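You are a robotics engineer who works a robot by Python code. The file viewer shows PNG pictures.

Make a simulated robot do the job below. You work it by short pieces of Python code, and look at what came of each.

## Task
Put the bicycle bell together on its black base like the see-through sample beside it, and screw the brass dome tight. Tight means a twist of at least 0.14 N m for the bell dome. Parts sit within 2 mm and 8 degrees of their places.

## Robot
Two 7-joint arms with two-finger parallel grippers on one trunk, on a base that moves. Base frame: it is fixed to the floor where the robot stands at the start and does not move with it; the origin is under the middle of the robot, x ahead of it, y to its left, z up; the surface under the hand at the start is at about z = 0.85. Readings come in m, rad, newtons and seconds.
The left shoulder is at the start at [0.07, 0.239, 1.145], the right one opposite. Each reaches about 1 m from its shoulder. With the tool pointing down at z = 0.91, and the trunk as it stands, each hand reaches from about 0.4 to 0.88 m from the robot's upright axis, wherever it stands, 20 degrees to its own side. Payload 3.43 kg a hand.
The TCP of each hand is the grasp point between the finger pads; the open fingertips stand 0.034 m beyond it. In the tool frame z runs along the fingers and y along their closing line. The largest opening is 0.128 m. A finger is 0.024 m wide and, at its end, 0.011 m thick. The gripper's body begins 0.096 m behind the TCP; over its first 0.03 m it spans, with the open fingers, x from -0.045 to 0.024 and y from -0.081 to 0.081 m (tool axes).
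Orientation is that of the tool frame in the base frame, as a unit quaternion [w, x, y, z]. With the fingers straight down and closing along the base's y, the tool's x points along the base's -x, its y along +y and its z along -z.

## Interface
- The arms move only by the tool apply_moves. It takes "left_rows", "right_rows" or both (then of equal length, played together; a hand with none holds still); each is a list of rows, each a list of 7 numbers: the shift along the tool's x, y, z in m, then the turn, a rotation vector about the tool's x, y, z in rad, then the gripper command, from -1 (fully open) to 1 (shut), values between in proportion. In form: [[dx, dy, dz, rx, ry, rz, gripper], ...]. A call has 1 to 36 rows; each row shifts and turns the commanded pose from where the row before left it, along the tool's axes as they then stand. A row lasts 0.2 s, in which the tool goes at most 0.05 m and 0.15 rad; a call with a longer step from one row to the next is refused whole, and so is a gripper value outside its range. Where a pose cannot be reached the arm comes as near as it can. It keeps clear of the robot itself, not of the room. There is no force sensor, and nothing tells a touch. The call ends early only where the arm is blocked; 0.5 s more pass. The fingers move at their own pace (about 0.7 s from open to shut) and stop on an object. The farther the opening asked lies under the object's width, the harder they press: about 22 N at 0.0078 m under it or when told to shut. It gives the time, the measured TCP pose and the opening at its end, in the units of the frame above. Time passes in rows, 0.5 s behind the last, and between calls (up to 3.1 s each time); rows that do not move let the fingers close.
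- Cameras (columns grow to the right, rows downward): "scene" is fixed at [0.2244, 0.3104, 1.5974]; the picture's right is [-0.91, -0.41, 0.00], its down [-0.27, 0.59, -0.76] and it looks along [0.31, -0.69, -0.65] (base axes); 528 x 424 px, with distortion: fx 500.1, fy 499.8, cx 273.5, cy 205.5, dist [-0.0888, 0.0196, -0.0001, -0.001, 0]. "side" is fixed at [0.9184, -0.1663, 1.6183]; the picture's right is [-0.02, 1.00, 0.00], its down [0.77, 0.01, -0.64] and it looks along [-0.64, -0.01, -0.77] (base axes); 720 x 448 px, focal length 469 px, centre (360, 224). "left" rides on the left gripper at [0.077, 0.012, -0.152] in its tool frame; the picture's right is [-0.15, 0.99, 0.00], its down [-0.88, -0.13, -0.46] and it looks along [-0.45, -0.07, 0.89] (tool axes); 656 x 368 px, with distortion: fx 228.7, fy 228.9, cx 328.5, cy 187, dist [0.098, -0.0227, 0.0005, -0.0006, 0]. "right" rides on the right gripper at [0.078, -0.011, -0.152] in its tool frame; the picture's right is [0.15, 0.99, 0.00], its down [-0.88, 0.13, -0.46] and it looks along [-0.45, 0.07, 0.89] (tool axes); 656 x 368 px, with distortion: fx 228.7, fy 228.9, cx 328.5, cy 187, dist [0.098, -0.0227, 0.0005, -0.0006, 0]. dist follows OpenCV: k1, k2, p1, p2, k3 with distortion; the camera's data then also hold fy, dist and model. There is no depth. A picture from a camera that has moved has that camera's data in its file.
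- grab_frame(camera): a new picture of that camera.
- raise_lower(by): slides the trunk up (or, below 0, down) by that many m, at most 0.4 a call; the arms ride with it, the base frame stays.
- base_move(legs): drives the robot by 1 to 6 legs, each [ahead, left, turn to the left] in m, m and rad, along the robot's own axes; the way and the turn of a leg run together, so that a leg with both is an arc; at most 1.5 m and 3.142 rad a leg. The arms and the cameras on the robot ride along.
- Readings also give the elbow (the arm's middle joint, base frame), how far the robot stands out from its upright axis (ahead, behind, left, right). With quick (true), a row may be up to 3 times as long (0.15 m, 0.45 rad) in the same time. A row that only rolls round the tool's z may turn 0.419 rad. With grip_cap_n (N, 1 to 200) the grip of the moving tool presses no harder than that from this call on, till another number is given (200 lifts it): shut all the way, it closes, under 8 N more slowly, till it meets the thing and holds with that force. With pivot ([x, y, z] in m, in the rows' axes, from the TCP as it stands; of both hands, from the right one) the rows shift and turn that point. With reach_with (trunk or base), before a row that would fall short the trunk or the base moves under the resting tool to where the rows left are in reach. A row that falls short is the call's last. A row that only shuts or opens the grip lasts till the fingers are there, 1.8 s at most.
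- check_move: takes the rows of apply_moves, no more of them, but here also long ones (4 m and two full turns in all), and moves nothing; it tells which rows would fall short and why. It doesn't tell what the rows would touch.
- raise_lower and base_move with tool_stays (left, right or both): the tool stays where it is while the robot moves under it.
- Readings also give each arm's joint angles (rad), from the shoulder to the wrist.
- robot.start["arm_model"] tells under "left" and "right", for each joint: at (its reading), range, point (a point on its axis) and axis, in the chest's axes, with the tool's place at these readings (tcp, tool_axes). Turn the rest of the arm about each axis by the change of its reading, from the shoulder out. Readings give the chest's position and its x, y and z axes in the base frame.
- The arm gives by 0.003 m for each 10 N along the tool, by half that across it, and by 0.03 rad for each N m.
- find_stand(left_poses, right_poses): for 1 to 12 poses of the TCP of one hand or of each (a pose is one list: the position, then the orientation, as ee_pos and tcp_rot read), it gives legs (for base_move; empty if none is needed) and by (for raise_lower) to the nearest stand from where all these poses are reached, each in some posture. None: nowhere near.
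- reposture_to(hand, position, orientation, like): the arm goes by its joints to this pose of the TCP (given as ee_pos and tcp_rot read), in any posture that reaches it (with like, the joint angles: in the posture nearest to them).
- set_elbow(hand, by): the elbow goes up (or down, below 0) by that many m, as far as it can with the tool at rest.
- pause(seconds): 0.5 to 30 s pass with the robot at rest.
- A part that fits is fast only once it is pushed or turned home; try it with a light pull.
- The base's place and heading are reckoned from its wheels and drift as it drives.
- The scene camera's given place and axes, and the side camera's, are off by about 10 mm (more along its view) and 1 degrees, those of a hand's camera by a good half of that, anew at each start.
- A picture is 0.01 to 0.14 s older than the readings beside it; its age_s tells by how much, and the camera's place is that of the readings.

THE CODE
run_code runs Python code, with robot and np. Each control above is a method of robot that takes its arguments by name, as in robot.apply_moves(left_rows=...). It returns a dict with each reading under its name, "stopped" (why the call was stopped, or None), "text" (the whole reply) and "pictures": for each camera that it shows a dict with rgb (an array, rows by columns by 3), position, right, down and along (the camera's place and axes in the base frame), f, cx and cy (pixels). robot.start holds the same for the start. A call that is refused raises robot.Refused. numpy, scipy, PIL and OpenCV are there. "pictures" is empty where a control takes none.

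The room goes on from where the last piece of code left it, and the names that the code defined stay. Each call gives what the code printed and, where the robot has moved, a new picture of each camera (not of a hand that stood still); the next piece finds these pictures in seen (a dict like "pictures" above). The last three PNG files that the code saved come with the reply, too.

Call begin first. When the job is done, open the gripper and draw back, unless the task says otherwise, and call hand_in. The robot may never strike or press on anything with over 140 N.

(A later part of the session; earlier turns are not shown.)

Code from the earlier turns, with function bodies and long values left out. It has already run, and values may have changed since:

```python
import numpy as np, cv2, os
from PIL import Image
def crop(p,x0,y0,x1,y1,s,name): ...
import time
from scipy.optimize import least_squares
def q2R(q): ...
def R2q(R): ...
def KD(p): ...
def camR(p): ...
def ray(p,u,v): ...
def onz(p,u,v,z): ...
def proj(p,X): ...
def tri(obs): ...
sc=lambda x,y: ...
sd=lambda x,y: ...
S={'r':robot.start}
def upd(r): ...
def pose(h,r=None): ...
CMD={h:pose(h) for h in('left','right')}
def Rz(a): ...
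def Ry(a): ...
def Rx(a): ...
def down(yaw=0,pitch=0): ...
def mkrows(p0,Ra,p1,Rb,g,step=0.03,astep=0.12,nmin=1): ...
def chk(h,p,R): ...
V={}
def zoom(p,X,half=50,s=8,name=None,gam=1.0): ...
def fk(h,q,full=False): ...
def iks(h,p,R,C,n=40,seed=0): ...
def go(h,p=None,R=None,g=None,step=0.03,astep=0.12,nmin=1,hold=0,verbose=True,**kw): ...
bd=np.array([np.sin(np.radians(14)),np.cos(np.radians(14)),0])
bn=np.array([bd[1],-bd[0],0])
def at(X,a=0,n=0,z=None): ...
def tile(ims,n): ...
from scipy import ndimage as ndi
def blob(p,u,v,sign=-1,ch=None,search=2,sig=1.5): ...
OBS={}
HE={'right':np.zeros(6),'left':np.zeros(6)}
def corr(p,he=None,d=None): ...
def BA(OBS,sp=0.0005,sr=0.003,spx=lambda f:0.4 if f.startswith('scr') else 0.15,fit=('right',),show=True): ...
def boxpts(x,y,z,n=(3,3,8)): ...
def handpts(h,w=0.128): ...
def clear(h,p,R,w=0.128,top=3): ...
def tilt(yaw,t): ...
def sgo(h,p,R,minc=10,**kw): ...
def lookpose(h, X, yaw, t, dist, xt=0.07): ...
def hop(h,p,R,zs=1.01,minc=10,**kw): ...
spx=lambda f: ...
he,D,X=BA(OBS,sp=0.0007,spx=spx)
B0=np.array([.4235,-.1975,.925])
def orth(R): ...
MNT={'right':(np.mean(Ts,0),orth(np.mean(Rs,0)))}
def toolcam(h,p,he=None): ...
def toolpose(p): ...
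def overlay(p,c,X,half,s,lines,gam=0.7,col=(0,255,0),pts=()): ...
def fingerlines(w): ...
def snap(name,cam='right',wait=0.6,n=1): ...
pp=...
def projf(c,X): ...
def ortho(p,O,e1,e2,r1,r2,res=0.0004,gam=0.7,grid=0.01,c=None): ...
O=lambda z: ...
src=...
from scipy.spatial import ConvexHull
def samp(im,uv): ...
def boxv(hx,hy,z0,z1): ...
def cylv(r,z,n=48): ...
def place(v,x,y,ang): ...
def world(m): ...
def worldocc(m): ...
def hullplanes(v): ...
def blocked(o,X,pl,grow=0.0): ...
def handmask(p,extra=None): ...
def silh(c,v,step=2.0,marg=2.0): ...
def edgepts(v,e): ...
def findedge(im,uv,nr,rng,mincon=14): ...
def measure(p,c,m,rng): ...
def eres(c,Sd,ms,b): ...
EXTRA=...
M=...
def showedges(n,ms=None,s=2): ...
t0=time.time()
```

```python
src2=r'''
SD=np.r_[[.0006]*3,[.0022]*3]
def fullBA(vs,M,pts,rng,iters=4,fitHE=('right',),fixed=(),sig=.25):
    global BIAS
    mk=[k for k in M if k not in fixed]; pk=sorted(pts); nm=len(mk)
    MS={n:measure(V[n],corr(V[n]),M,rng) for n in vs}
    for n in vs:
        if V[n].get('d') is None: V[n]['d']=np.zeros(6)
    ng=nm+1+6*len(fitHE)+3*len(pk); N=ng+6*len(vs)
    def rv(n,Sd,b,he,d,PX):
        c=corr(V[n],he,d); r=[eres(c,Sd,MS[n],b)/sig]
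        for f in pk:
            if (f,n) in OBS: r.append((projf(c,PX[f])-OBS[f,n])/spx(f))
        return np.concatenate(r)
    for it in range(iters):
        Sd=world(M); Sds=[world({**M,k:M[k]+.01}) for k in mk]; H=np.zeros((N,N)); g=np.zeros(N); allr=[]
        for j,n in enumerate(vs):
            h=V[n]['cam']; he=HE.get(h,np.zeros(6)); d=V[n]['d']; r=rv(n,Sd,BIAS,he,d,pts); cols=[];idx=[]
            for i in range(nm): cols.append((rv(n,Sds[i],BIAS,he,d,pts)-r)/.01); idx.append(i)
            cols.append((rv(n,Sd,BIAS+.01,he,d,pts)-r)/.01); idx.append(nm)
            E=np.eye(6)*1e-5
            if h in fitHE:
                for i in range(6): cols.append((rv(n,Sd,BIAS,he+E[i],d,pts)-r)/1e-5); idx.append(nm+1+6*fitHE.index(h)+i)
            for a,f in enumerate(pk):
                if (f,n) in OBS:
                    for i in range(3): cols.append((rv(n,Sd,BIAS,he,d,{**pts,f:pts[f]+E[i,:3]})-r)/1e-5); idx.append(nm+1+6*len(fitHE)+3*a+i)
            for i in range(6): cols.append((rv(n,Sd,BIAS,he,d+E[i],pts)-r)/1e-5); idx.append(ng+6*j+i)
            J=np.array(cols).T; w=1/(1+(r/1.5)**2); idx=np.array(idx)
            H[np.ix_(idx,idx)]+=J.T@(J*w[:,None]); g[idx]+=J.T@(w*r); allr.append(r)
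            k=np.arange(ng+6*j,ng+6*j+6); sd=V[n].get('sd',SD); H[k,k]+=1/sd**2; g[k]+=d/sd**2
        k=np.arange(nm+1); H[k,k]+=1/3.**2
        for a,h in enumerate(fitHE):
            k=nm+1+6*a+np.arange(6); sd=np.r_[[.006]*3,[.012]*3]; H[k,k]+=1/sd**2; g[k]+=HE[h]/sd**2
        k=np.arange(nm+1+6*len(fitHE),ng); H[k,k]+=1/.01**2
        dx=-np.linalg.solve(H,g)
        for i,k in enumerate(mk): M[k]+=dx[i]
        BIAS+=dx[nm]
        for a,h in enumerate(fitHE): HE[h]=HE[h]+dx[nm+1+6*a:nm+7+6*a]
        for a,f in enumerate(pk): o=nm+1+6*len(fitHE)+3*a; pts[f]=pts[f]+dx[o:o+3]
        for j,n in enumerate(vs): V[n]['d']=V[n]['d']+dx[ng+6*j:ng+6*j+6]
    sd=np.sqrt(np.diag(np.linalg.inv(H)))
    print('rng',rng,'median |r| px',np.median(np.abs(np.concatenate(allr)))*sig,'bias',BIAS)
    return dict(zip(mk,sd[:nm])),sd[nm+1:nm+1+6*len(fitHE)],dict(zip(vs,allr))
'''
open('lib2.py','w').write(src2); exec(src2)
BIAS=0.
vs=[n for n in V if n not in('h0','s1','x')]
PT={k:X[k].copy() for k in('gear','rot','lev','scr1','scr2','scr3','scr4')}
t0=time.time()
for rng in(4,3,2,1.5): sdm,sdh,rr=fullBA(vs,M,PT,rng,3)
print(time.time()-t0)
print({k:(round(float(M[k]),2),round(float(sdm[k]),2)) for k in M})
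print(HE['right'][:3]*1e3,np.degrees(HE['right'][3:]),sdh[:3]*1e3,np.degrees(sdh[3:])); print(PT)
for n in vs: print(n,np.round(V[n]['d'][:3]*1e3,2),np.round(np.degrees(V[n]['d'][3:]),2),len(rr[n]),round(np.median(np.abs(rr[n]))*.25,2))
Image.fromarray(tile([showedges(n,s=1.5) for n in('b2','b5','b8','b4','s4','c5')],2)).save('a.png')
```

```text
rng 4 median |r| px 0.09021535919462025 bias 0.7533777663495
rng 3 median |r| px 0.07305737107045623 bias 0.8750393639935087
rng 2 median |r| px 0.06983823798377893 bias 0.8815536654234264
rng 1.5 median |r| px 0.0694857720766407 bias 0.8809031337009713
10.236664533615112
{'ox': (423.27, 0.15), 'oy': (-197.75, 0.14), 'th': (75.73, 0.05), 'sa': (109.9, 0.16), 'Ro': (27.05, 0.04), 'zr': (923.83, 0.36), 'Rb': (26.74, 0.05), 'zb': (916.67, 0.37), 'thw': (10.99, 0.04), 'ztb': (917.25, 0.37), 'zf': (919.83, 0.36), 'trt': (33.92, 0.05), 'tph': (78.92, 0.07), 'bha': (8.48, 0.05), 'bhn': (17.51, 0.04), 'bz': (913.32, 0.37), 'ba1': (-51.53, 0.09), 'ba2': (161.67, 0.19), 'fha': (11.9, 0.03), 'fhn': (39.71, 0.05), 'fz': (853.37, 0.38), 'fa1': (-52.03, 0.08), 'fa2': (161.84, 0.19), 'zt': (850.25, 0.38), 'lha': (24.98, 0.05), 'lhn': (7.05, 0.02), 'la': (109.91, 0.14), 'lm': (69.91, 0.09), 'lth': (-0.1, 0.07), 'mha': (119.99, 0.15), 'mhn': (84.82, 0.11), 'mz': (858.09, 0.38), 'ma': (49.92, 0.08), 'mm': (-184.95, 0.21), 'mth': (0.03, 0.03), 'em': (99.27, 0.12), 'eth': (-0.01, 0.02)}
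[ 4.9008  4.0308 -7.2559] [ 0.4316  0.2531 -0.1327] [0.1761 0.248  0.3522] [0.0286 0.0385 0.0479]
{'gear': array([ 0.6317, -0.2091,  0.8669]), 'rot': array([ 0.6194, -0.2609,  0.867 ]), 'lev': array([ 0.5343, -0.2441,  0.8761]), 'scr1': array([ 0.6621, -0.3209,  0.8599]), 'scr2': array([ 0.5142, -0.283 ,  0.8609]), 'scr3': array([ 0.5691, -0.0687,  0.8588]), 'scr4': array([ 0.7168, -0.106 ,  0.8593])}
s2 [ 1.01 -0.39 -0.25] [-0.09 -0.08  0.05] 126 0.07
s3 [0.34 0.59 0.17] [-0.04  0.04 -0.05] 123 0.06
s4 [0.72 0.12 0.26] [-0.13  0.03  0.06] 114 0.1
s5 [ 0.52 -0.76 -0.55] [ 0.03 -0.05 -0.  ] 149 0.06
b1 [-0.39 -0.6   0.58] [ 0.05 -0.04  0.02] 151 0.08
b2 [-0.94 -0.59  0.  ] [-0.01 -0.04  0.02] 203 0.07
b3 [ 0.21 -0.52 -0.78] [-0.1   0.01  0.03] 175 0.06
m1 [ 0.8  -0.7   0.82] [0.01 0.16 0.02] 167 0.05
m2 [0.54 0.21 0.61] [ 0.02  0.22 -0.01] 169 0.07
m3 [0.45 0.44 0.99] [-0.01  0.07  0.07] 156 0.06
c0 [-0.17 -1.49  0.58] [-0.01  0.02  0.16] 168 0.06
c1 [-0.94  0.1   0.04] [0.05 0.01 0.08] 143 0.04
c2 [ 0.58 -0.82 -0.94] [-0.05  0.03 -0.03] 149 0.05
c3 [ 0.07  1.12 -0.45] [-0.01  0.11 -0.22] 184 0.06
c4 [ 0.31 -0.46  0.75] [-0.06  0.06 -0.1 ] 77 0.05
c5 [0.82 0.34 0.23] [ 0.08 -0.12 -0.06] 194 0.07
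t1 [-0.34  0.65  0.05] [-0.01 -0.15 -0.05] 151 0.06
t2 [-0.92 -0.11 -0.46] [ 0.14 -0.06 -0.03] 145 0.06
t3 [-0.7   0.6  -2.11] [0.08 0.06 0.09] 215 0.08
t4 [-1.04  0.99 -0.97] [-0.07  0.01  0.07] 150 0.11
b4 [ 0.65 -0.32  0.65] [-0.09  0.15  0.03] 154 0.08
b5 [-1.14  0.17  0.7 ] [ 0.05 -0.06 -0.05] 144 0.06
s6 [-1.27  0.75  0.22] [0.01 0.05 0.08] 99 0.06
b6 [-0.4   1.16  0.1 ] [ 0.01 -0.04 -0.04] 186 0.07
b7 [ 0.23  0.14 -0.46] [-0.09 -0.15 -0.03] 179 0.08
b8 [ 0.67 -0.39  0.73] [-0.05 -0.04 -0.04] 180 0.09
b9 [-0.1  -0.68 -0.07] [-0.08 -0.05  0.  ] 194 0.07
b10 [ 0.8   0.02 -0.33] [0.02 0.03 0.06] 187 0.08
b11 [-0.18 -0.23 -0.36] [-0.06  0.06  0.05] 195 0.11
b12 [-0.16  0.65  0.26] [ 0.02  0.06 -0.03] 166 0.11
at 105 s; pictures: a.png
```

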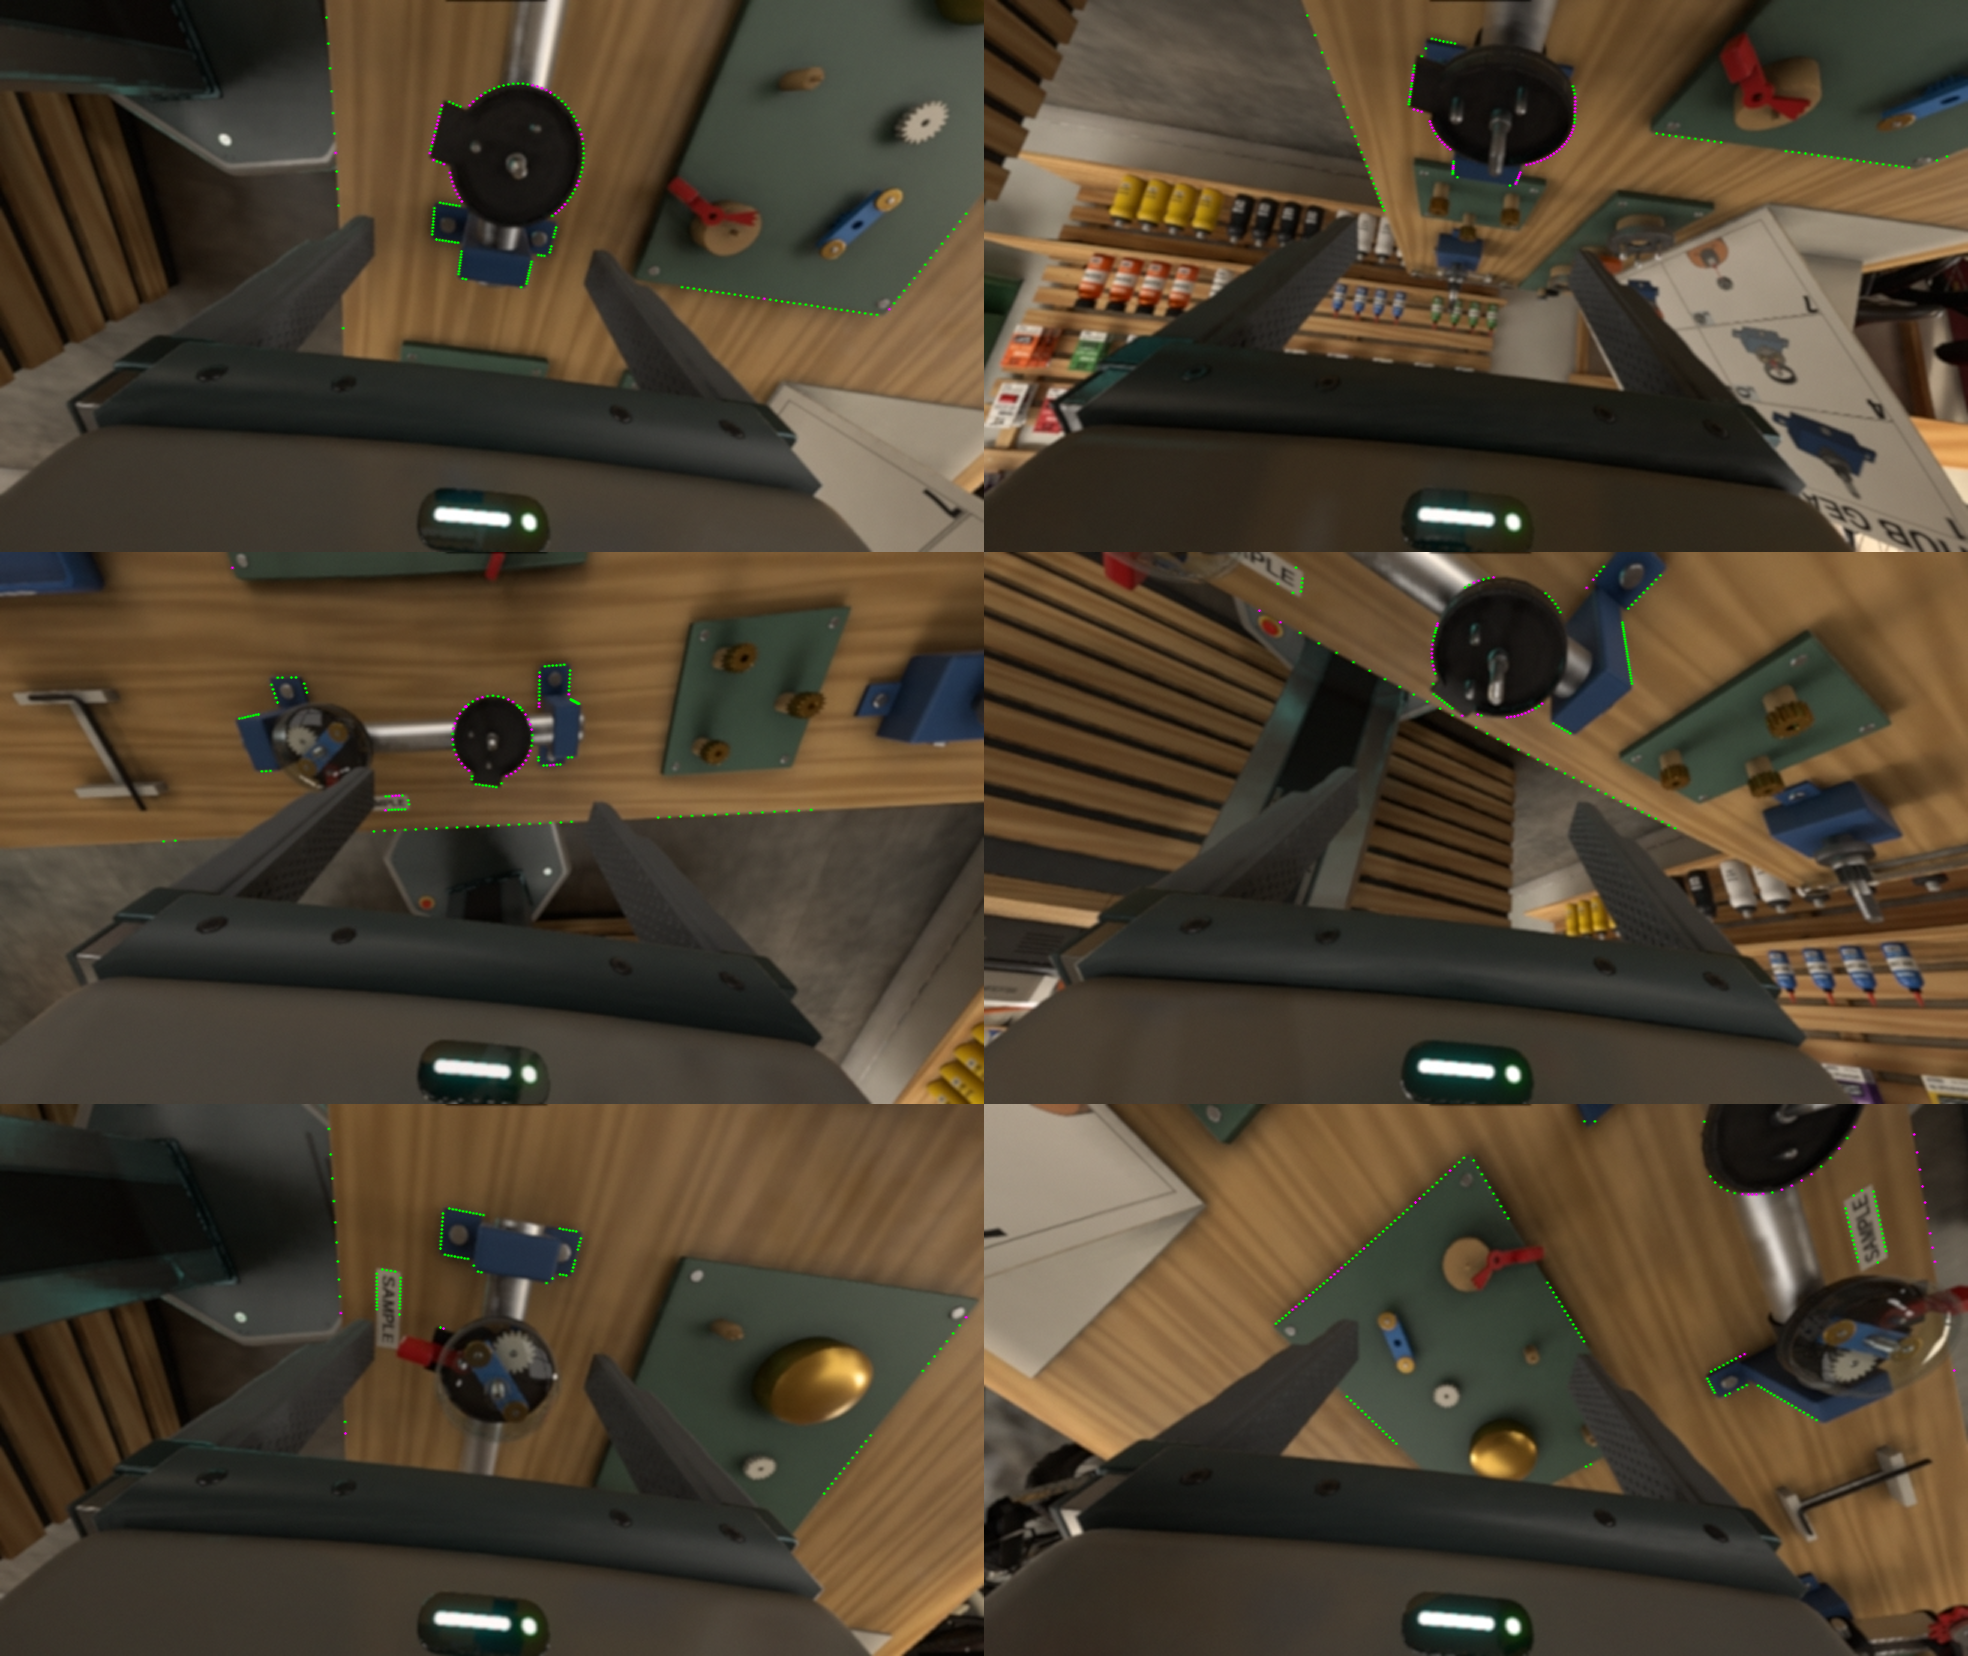

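```python
B0=np.array([M['ox']*1e-3,M['oy']*1e-3,M['zf']*1e-3]); th=np.radians(M['th']); bd=np.array([np.cos(th),np.sin(th),0]); bn=np.array([bd[1],-bd[0],0]); S0=B0+M['sa']*1e-3*bd
PHI=M['th']+M['tph']; e1=np.array([np.cos(np.radians(PHI)),np.sin(np.radians(PHI)),0]); e2=np.array([-e1[1],e1[0],0]); ez=np.array([0,0,1.])
RB=np.c_[e1,e2,ez]; print(B0,PHI)
PP={}
for f in('pinL','pinG','post'):
    Xp,r=tri([(corr(V[n]),*OBS[f,n]) for n in('b1','b2','b4','b5')]); PP[f]=Xp; print(f,Xp,(Xp-B0)@RB*1e3,r)
def sideview(n,Xc,r1,r2,res=.00005,gam=.55,grid=.002):
    c=corr(V[n]); d=Xc-c['position']; d[2]=0; d/=np.linalg.norm(d); return ortho(V[n],Xc,np.cross(d,ez),ez,r1,r2,res,gam,grid)
Image.fromarray(tile([sideview(n,np.r_[PP[f][:2],B0[2]],(-.007,.007),(-.004,.030),.00004) for n in('b5','b4') for f in('pinL','pinG','post')],6)).save('a.png')
Image.fromarray(tile([ortho(V[n],S0+[0,0,z],e1,e2,(-.032,.052),(-.032,.032),.0001,.6,.005) for n in('s5','s4') for z in(.004,.009)],2)).save('b.png')
```

```text
[ 0.4233 -0.1978  0.9198] 154.65092846355077
pinL [ 0.4082 -0.1901  0.9275] [16.9355 -0.4386  7.6776] [array([-0. ,  0.3]), array([ 0.1, -0.1]), array([-0.1, -0.4]), array([-0.3,  0.1])]
pinG [ 0.4317 -0.1856  0.9279] [ -2.3525 -14.603    8.0338] [array([0.4, 0.1]), array([-0.2, -0.5]), array([0.4, 0.3]), array([-0.2, -0.2])]
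post [ 0.4234 -0.1975  0.9429] [ 0.0093 -0.2363 23.0544] [array([-0.2,  1. ]), array([-0.3, -1.1]), array([ 0.3, -0.5]), array([ 0.1, -0.2])]
at 105 s; pictures: b.png
```

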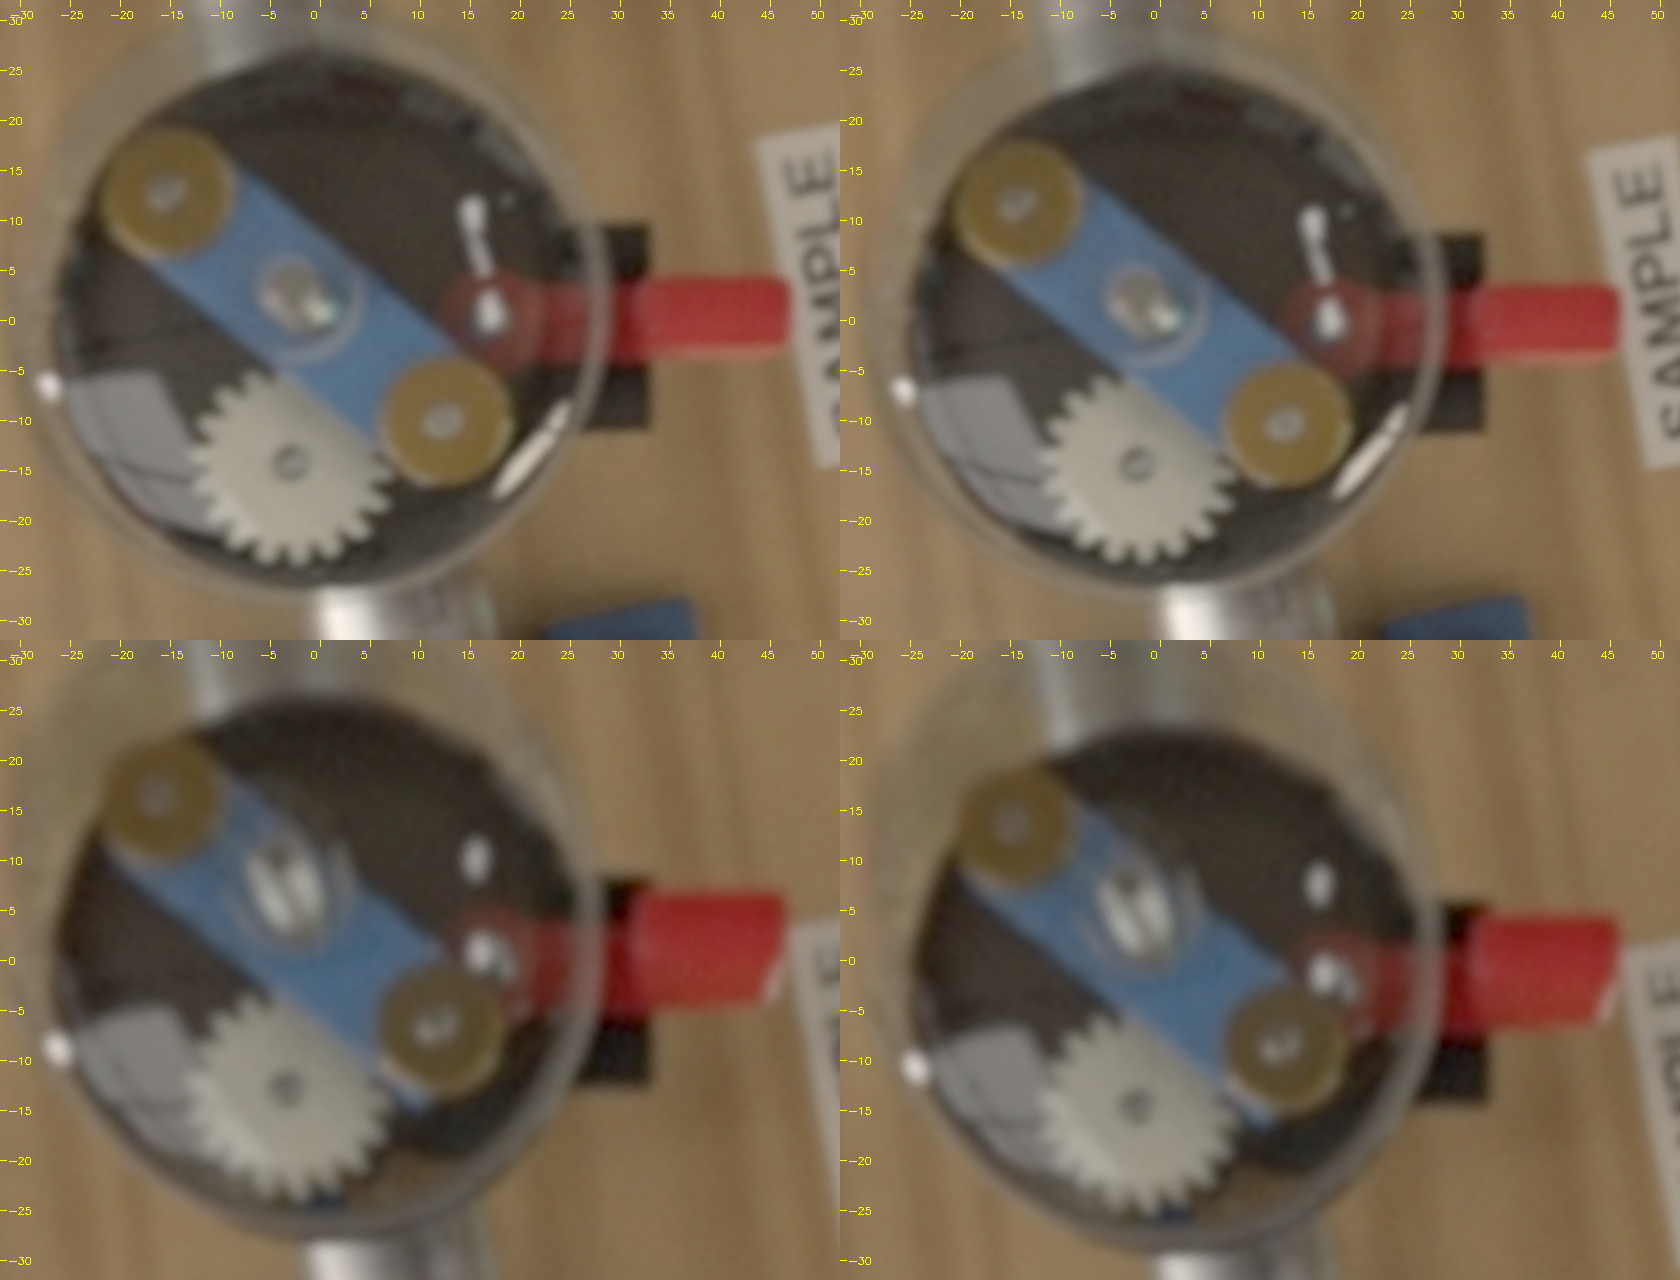

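```python
def save(im,name): Image.fromarray(np.ascontiguousarray(im)).save(name); print(name,im.shape)
save(tile([sideview(n,np.r_[PP[f][:2],B0[2]],(-.007,.007),(-.004,.030),.00005) for n in('b5','b4') for f in('pinL','pinG','post')],6),'p1.png')
save(tile([ortho(V[n],PT['gear'],[1,0,0],[0,1,0],(-.015,.015),(-.015,.015),.00007,.8,.005) for n in('t1','t2','m2','c0')]+[ortho(V[n],PT['rot'],[1,0,0],[0,1,0],(-.025,.025),(-.025,.025),.00007*5/3,.6,.005) for n in('t1','t3','c1','c2')],4),'p2.png')
save(tile([ortho(V['s6'],S0+e2*y,e1,ez,(-.034,.052),(-.012,.04),.0001,.6,.005) for y in(0,-.0145)]+[sideview(n,np.array([.645,-.139,.858]),(-.043,.043),(-.012,.04),.0001,.6,.005) for n in('b1','s4')],2),'p3.png')
```

```text
p1.png (680, 1680, 3)
p2.png (858, 1716, 3)
p3.png (1040, 1720, 3)
at 105 s; pictures: p1.png, p2.png, p3.png
```

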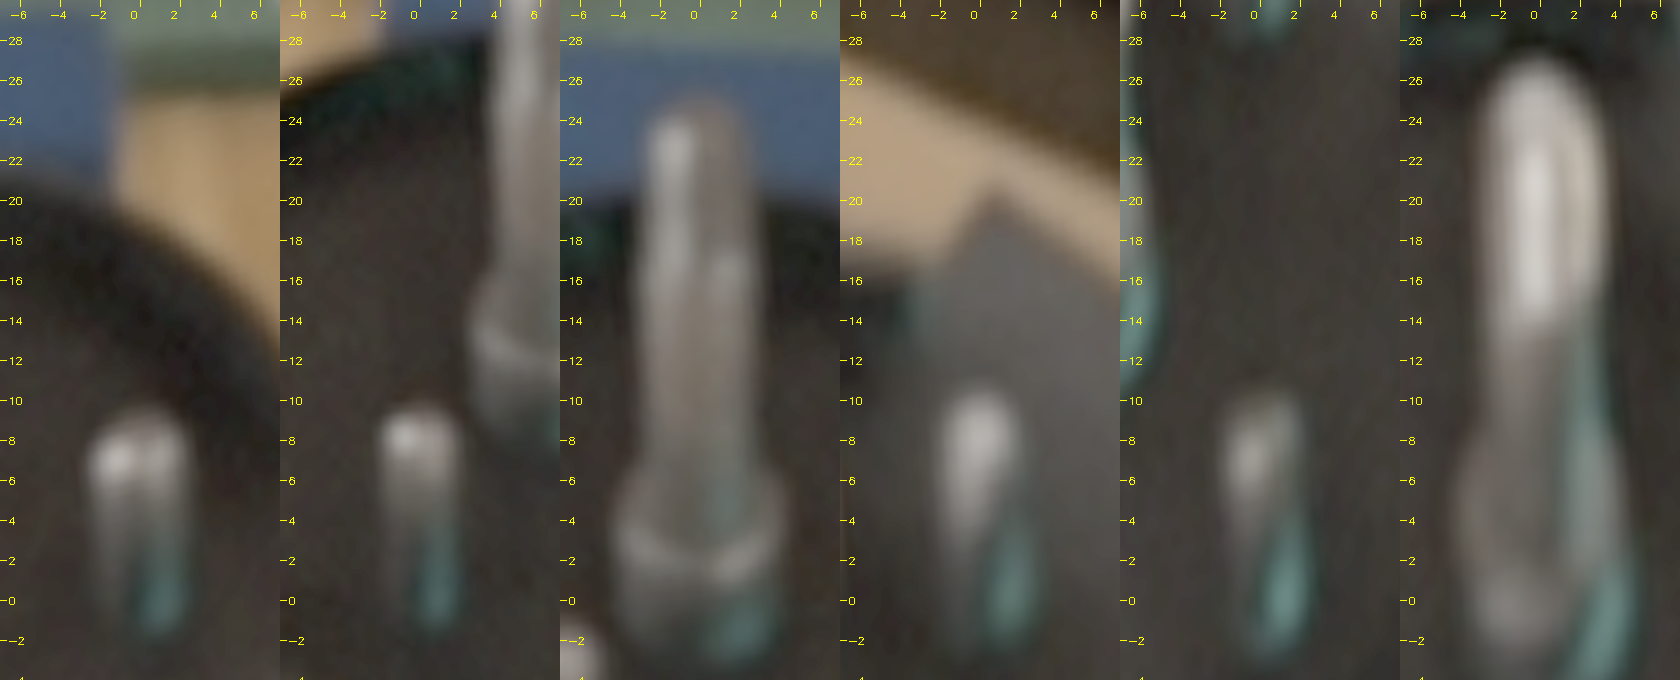

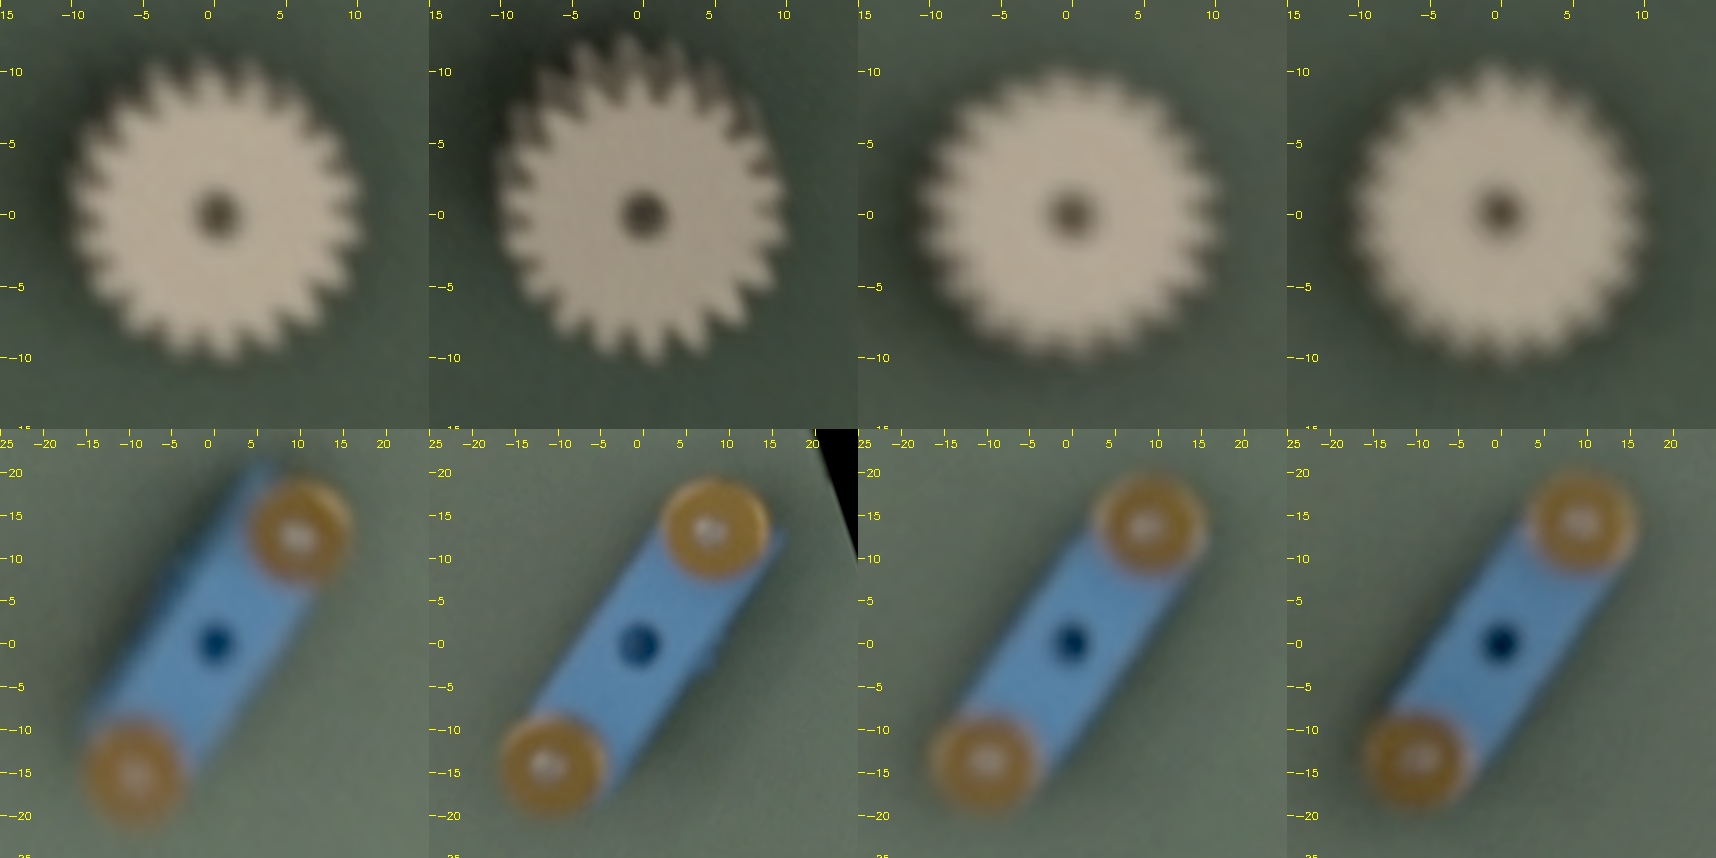

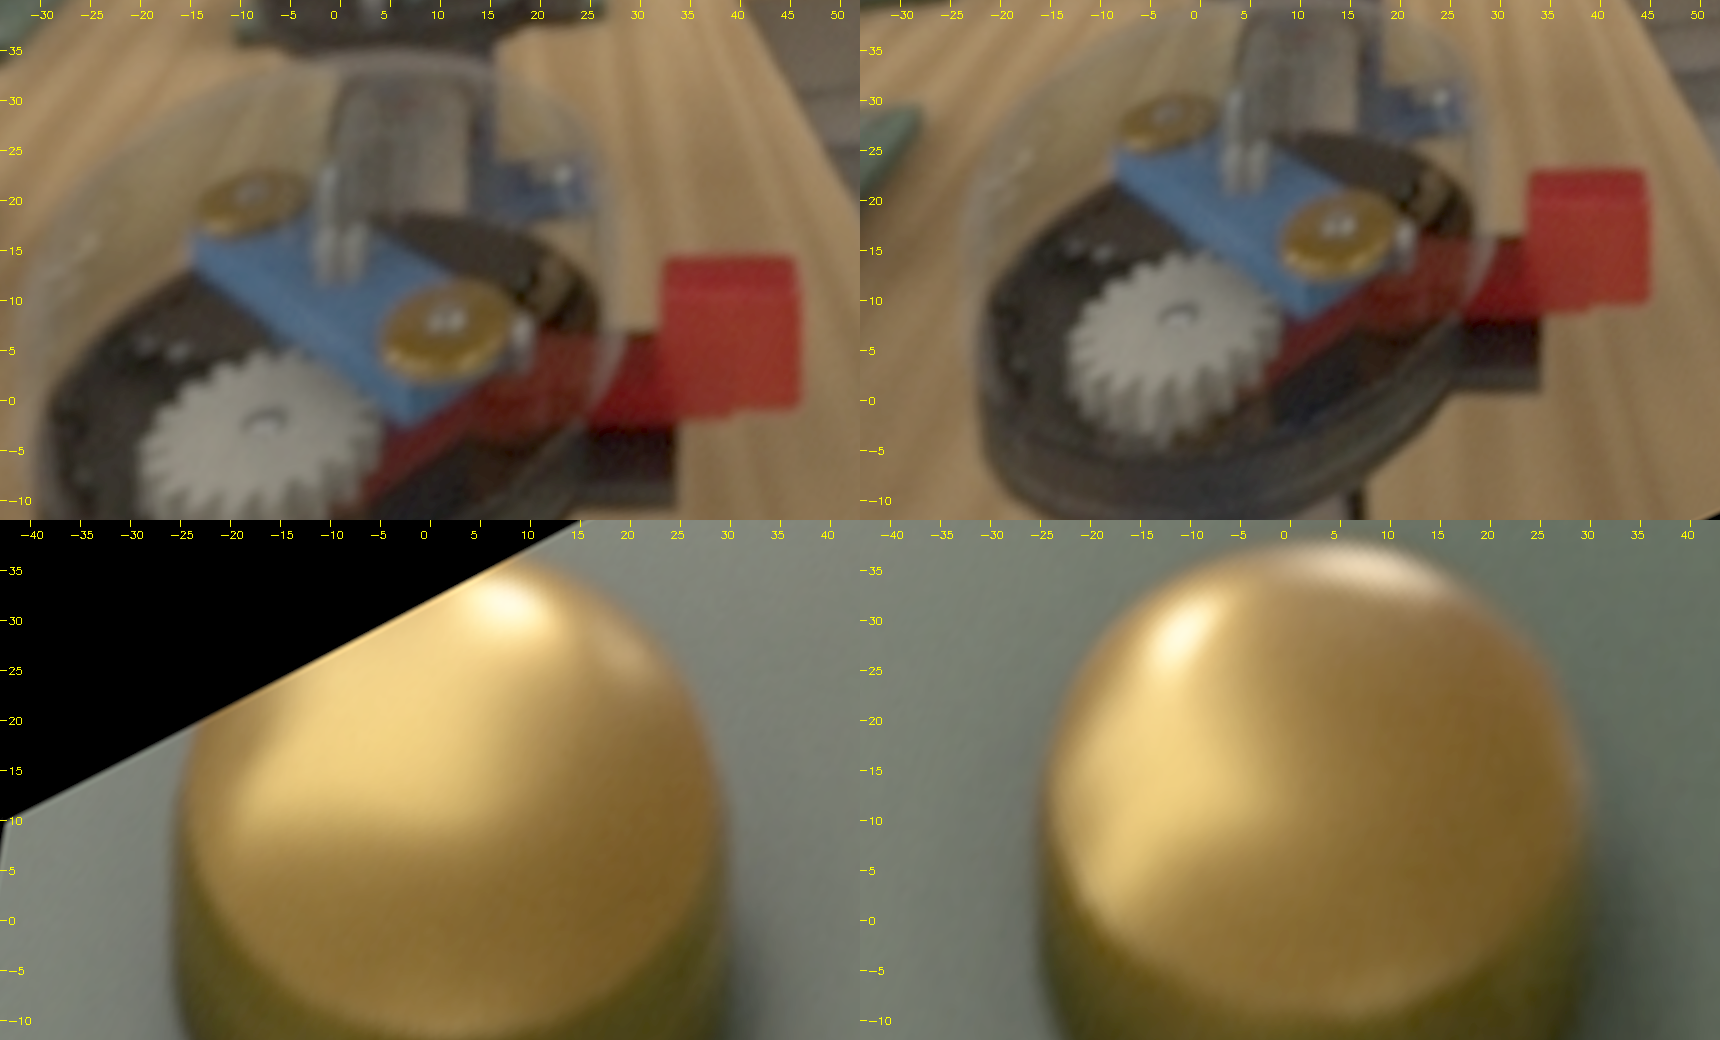

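```python
src3=r'''
def measureS(p,c,Sd,occ,rng,step=1.2,usehand=True,mincon=12,grow=0.0006):
    PL={k:hullplanes(v) for k,v in Sd.items()}; PO=[hullplanes(v) for v in occ]
    hm=handmask(p) if (usehand and p['cam'] in MNT) else np.zeros(p['rgb'].shape[:2],bool)
    im=p['rgb'].astype(np.float32); out={}; o=c['position']; H,Wd=hm.shape
    for k,v in Sd.items():
        e=silh(c,v,step,1.3)
        if not len(e): continue
        Xp,T=edgepts(v,e); uv=projf(c,Xp); t=projf(c,Xp+T*1e-3)-uv; t/=np.linalg.norm(t,axis=1)[:,None]+1e-12; nr=np.c_[t[:,1],-t[:,0]]
        ok=(((Xp-o)@c['along'])>.02)&(uv[:,0]>6)&(uv[:,0]<Wd-7)&(uv[:,1]>6)&(uv[:,1]<H-7)
        ok[ok]&=~hm[uv[ok,1].astype(int),uv[ok,0].astype(int)]
        far=o+(Xp-o)*3
        for k2,pl in PL.items():
            if k2!=k: ok&=~blocked(o,far,pl,grow)
        for pl in PO: ok&=~blocked(o,Xp,pl,0.0003)
        e,uv,nr=e[ok],uv[ok],nr[ok]
        if not len(e): continue
        off,ok,g,con=findedge(im,uv,nr,rng,mincon)
        if ok.any(): out[k]=dict(e=e[ok],uv=(uv+nr*off[:,None])[ok],nr=nr[ok],w=np.clip(g/12,.3,1)[ok],con=con[ok])
    return out
def fitS(model,par,free,views,rngs=(3,2,1.5,1.2),occ=lambda p:[],cams=None,pts=None,prior=3.,sig=.25,**kw):
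    par=dict(par); p0=dict(par); cams=cams or [corr(p) for p in views]
    for rng in rngs:
        MS=[measureS(p,c,model(par),occ(p),rng,**kw) for p,c in zip(views,cams)]
        def f(x):
            q={**par,**dict(zip(free,x))}; Sd=model(q)
            r=[eres(c,Sd,ms,BIAS)/sig for c,ms in zip(cams,MS)]+[(x-[p0[k] for k in free])/np.array([prior.get(k,3.) if isinstance(prior,dict) else prior for k in free])]
            if pts: r.append(pts(q))
            return np.concatenate(r)
        s=least_squares(f,[par[k] for k in free],loss='cauchy',f_scale=1.5,diff_step=None,x_scale=1.,max_nfev=15)
        par.update(dict(zip(free,map(float,s.x))))
    sd=np.sqrt(np.diag(np.linalg.inv(s.jac.T@s.jac)))
    print('n',len(s.fun),'med',round(np.median(np.abs(s.fun))*sig,3),' '.join(f'{k}={par[k]:.2f}({e:.2f})' for k,e in zip(free,sd)))
    return par,MS
def showS(p,c,Sd,half=30,s=9,ms=None,gam=.7,ctr=None):
    L=[]
    for v in Sd.values():
        uv=projf(c,v); h=cv2.convexHull(uv.astype(np.float32))[:,0]; L.append(np.vstack([h,h[:1]]))
    ctr=np.mean([v.mean(0) for v in Sd.values()],0) if ctr is None else ctr
    return overlay(p,c,ctr,half,s,L,gam,pts=[u for d in (ms or {}).values() for u in d['uv']])
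def partR(q): return Rz(q['yaw'])@Ry(q['pitch'])@Rx(q['roll'])
def partT(q,v): return (v@partR(q).T+[q['x'],q['y'],q['z']])*1e-3
def levloc(q):
    sec=np.array([[x,y,z] for z in(0,q['sh']) for x,y in((4,q['s0']),(q['sr'],q['sw']),(q['sr'],-q['sw']),(4,-q['s0']))])
    return {'pad':boxv((q['p1']-q['p0'])/2,q['pw'],q['pb'],q['ph'])+[(q['p1']+q['p0'])/2,0,0],'arm':boxv(10,q['aw'],0,q['ah'])+[12,0,0],
      'hub':np.vstack([cylv(q['hr'],0,24),cylv(q['hr'],q['ah'],24)]),'sec':place(sec,0,0,q['sang'])}
def levmodel(q): return {k:partT(q,v) for k,v in levloc(q).items()}
'''
open('lib3.py','w').write(src3); exec(src3)
LQ=dict(x=536,y=-245.3,z=872.7,yaw=141.,pitch=30.,roll=0.,p0=15.5,p1=29.5,pw=3.5,pb=0.5,ph=13.,aw=3.5,ah=4.,hr=5.,sh=4.,s0=1.5,sr=20.,sw=4.,sang=217.)
lv=['m2','m3','c0','c1','c2','c3','c4','c5','t1','t2','t3','t4','b2','b5','b7','b3']
save(tile([showS(V[n],corr(V[n]),levmodel(LQ),36,5) for n in lv],4),'p1.png')
```

```text
p1.png (1440, 1440, 3)
at 105 s; pictures: p1.png
```

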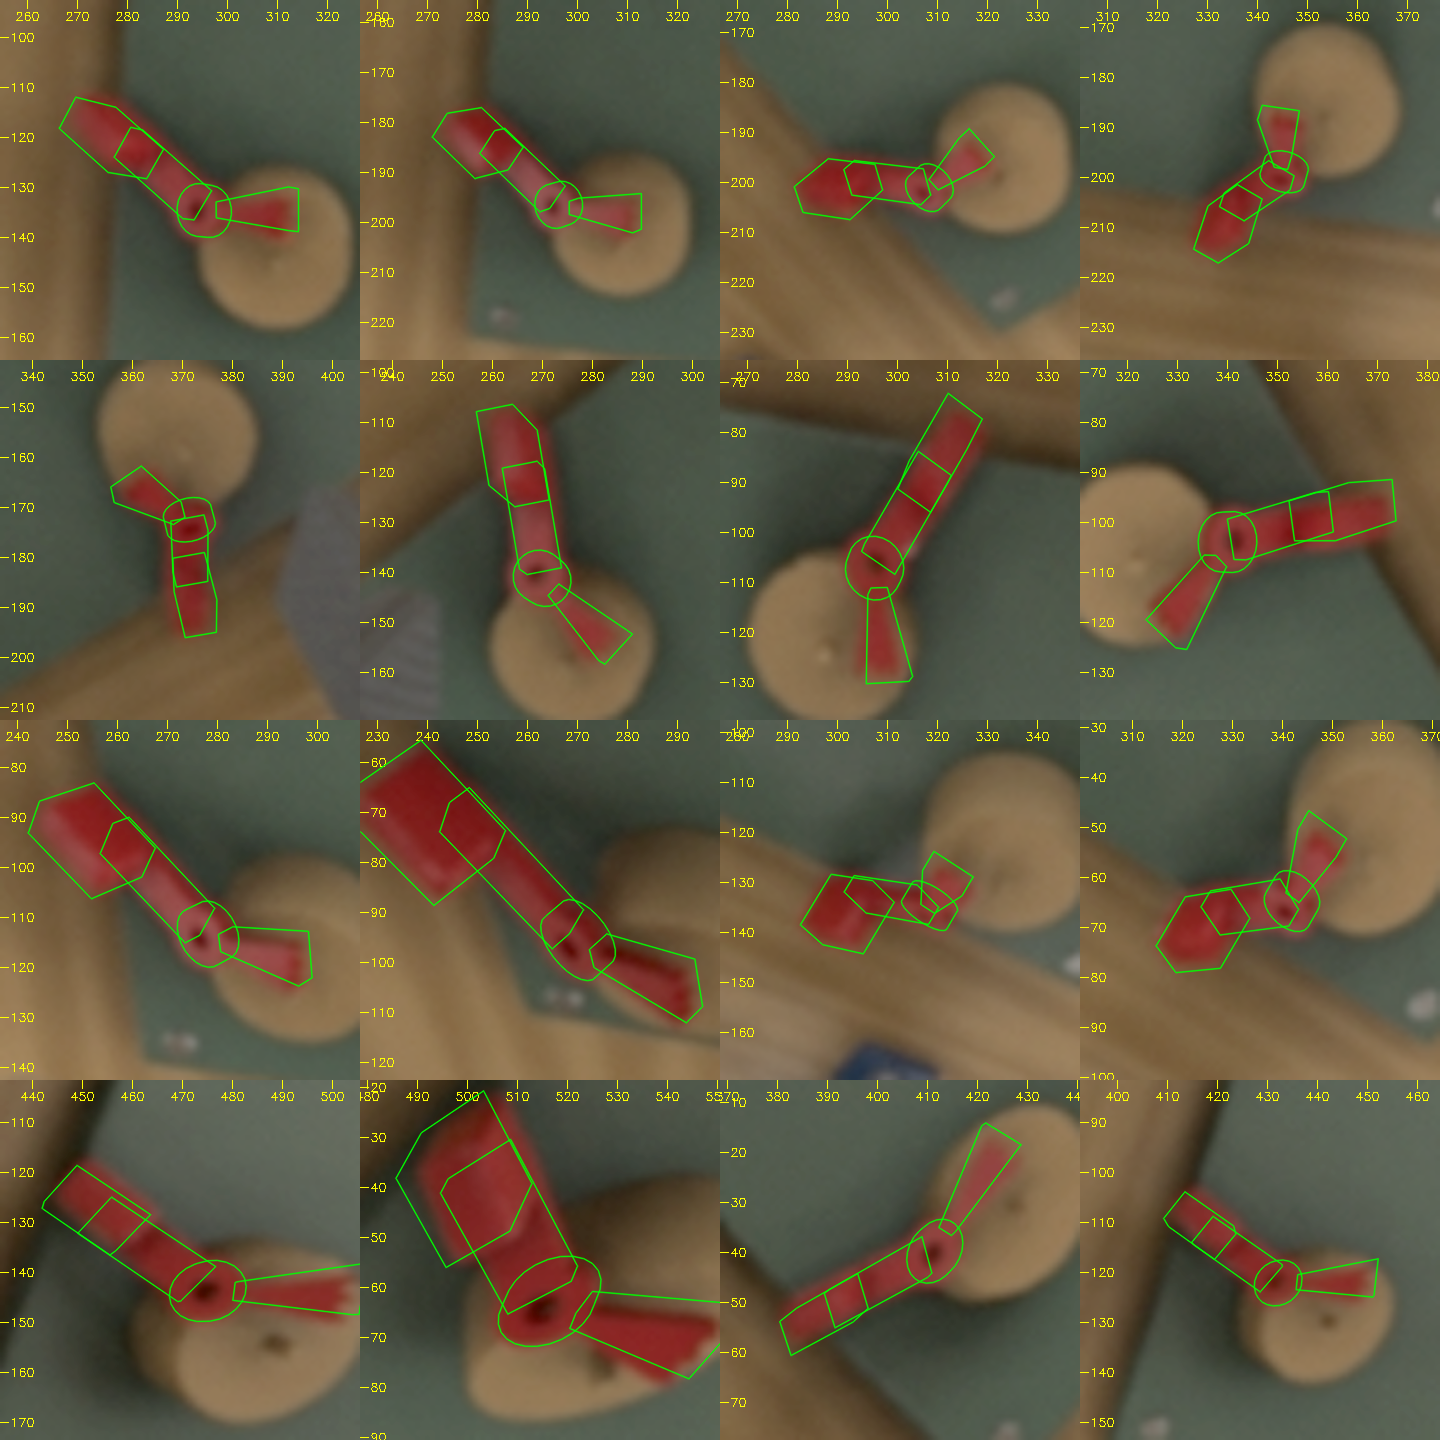

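```python
hp=lambda q:(partT(q,np.array([0,0,q['ah']]))-PT['lev'])/.0002
lv2=[n for n in lv if n!='b7']
LQ['sr']=18.5
LQ,MS=fitS(levmodel,LQ,['x','y','z','yaw','pitch','roll'],[V[n] for n in lv2],rngs=(3,2),pts=hp)
LQ,MS=fitS(levmodel,LQ,list(LQ),[V[n] for n in lv2],rngs=(2,1.5,1.2,1.2),pts=hp)
save(tile([showS(V[n],corr(V[n]),levmodel(LQ),30,7,ms) for n,ms in zip(lv2,MS) if n in('c0','c3','c4','c5','t1','t2','t3','b5')],4),'p1.png')
print({k:np.round(v[:,2].min(),4) for k,v in levmodel(LQ).items()})
```

```text
n 1066 med 0.259 x=536.04(0.03) y=-245.55(0.02) z=873.50(0.04) yaw=136.74(0.09) pitch=31.45(0.13) roll=-0.39(0.23)
n 1013 med 0.159 x=535.49(0.04) y=-245.17(0.04) z=873.12(0.05) yaw=135.61(0.13) pitch=30.17(0.21) roll=-2.22(0.30) p0=14.69(0.09) p1=28.09(0.06) pw=3.25(0.03) pb=0.70(0.13) ph=12.64(0.10) aw=3.62(0.03) ah=3.68(0.08) hr=5.13(0.03) sh=3.60(0.11) s0=1.05(0.06) sr=18.93(0.07) sw=4.13(0.05) sang=216.69(0.22)
p1.png (840, 1680, 3)
{'pad': np.float64(0.8595), 'arm': np.float64(0.8619), 'hub': np.float64(0.8705), 'sec': np.float64(0.8745)}
at 105 s; pictures: p1.png
```

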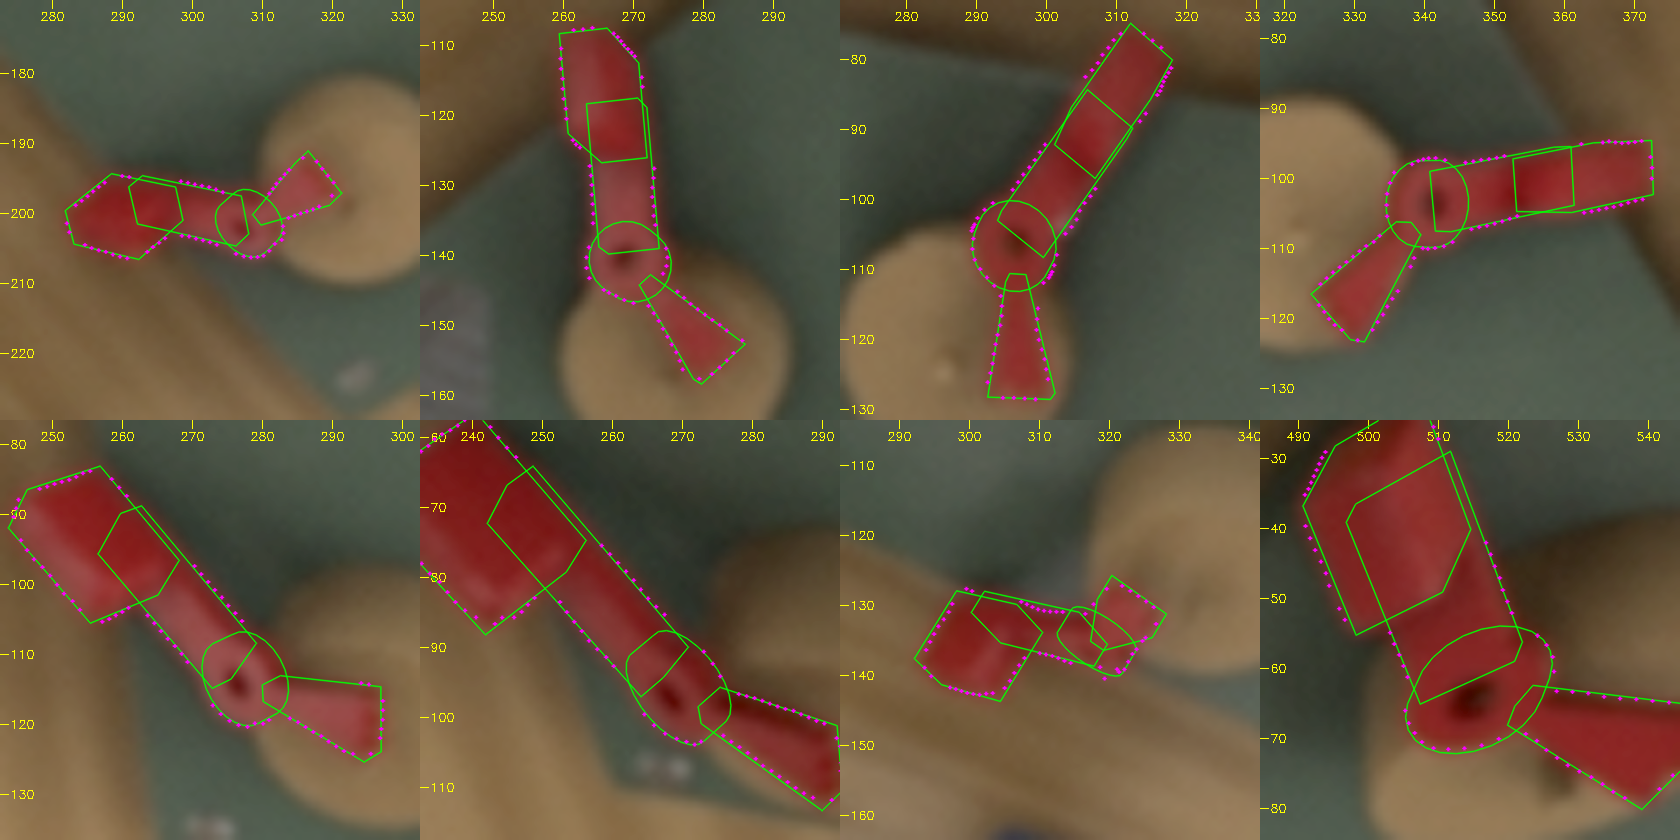

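```python
go('right',[.42,-.40,1.1],down(-104),astep=.14)
print(chk('left',[.53,0.0,1.05],down(-60)))
go('left',[.52,0.1,1.15],down(-30))
print(S['r']['left_joint angles'])
LV=[]
for i,(p_,R_) in enumerate([([.52,-.10,1.02],down(-60)),([.53,-.14,1.01],down(-104)),([.50,-.17,1.01],tilt(-104,35)),([.50,-.15,1.02],tilt(-60,30)),([.52,-.12,1.01],down(-10)),([.50,-.12,1.01],down(40))]):
    print(chk('left',p_,R_)); sgo('left',p_,R_); snap(f'L{i}','left'); LV.append(f'L{i}'); print(S['r']['left_joint angles'])
save(tile([V[n]['rgb'] for n in LV],2),'p1.png')
```

```text
right at [ 0.4199 -0.4003  1.1031] err mm [-0.1 -0.3  3.1] rot err deg [ 0.09  0.07 -0.06] w 0.128
every row is in reach
left at [0.5211 0.0984 1.1512] err mm [ 1.1 -1.6  1.2] rot err deg [-0.05  0.25  0.2 ] w 0.1283
[1.81, 0.497, -1.667, 1.801, -1.361, 1.541, -2.37]
every row is in reach
left at [ 0.5193 -0.1019  1.0201] err mm [-0.7 -1.9  0.1] rot err deg [0.02 0.26 0.25] w 0.1283
[1.611, 0.047, -1.735, 1.496, -1.517, 1.407, -2.745]
left hand would fall short: row 3, 4, 5, 6 (row 3: joint 7 at its end (1 is at the shoulder); short by 0.007 m and 0.122 rad; another posture of the arm reaches the last pose; with reach_with the robot looks for a place from which the rows are in reach)
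left at [ 0.5233 -0.1135  1.0167] err mm [-6.7 26.5  6.7] rot err deg [ 0.11  0.23 30.01] w 0.1283
t: 116.8
left_ee_pos: [0.5233, -0.1135, 1.0167]
left_tcp_rot: [-0.002, 0.602, 0.799, -0.001]
left_width: 0.1283
left_joint angles: [1.585, 0.019, -1.7, 1.454, -1.541, 1.443, -3.002]
left_elbow: [0.4418, 0.2151, 1.2982]
left hand out of reach, approached as far as the arm can: row 3 (row 3: joint 7 at its end (1 is at the shoulder); short by 0.005 m and 0.087 rad)
right_ee_pos: [0.4203, -0.4004, 1.1026]
right_tcp_rot: [-0.001, 0.788, 0.616, 0.0]
right_width: 0.128
right_joint angles: [2.166, 1.196, -2.171, 2.124, -1.415, 1.431, -0.473]
right_elbow: [0.1723, -0.6296, 1.3839]
left joints allow a turn about the tool's z of: [0.0, -5.934]
trunk travel left (down, up): [-0.781, 0.159]
robot x, y, heading: [-0.0592, -0.0052, -0.004]
stands out: [0.663, 0.299, 0.3, 0.713]
chest position: [-0.055, -0.0022, 1.295]
chest axes: [[1.0, 0.0001, -0.004], [-0.0001, 1.0, 0.0019], [0.004, -0.0019, 1.0]]
Traceback (most recent call last):
  File "code29", line 8, in <module>
    print(chk('left',p_,R_)); sgo('left',p_,R_); snap(f'L{i}','left'); LV.append(f'L{i}'); print(S['r']['left_joint angles'])
                              ~~~^^^^^^^^^^^^^^
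  File "code16", line 6, in sgo
    return go(h,p,R,**kw)
  File "code7", line 18, in go
    CMD[h]=(pm,Rm); print(r['text']); raise RuntimeError('move fell short')
                                      ^^^^^^^^^^^^^^^^^^^^^^^^^^^^^^^^^^^^^
RuntimeError: move fell short
at 117 s; pictures: scene, right, left, side
```

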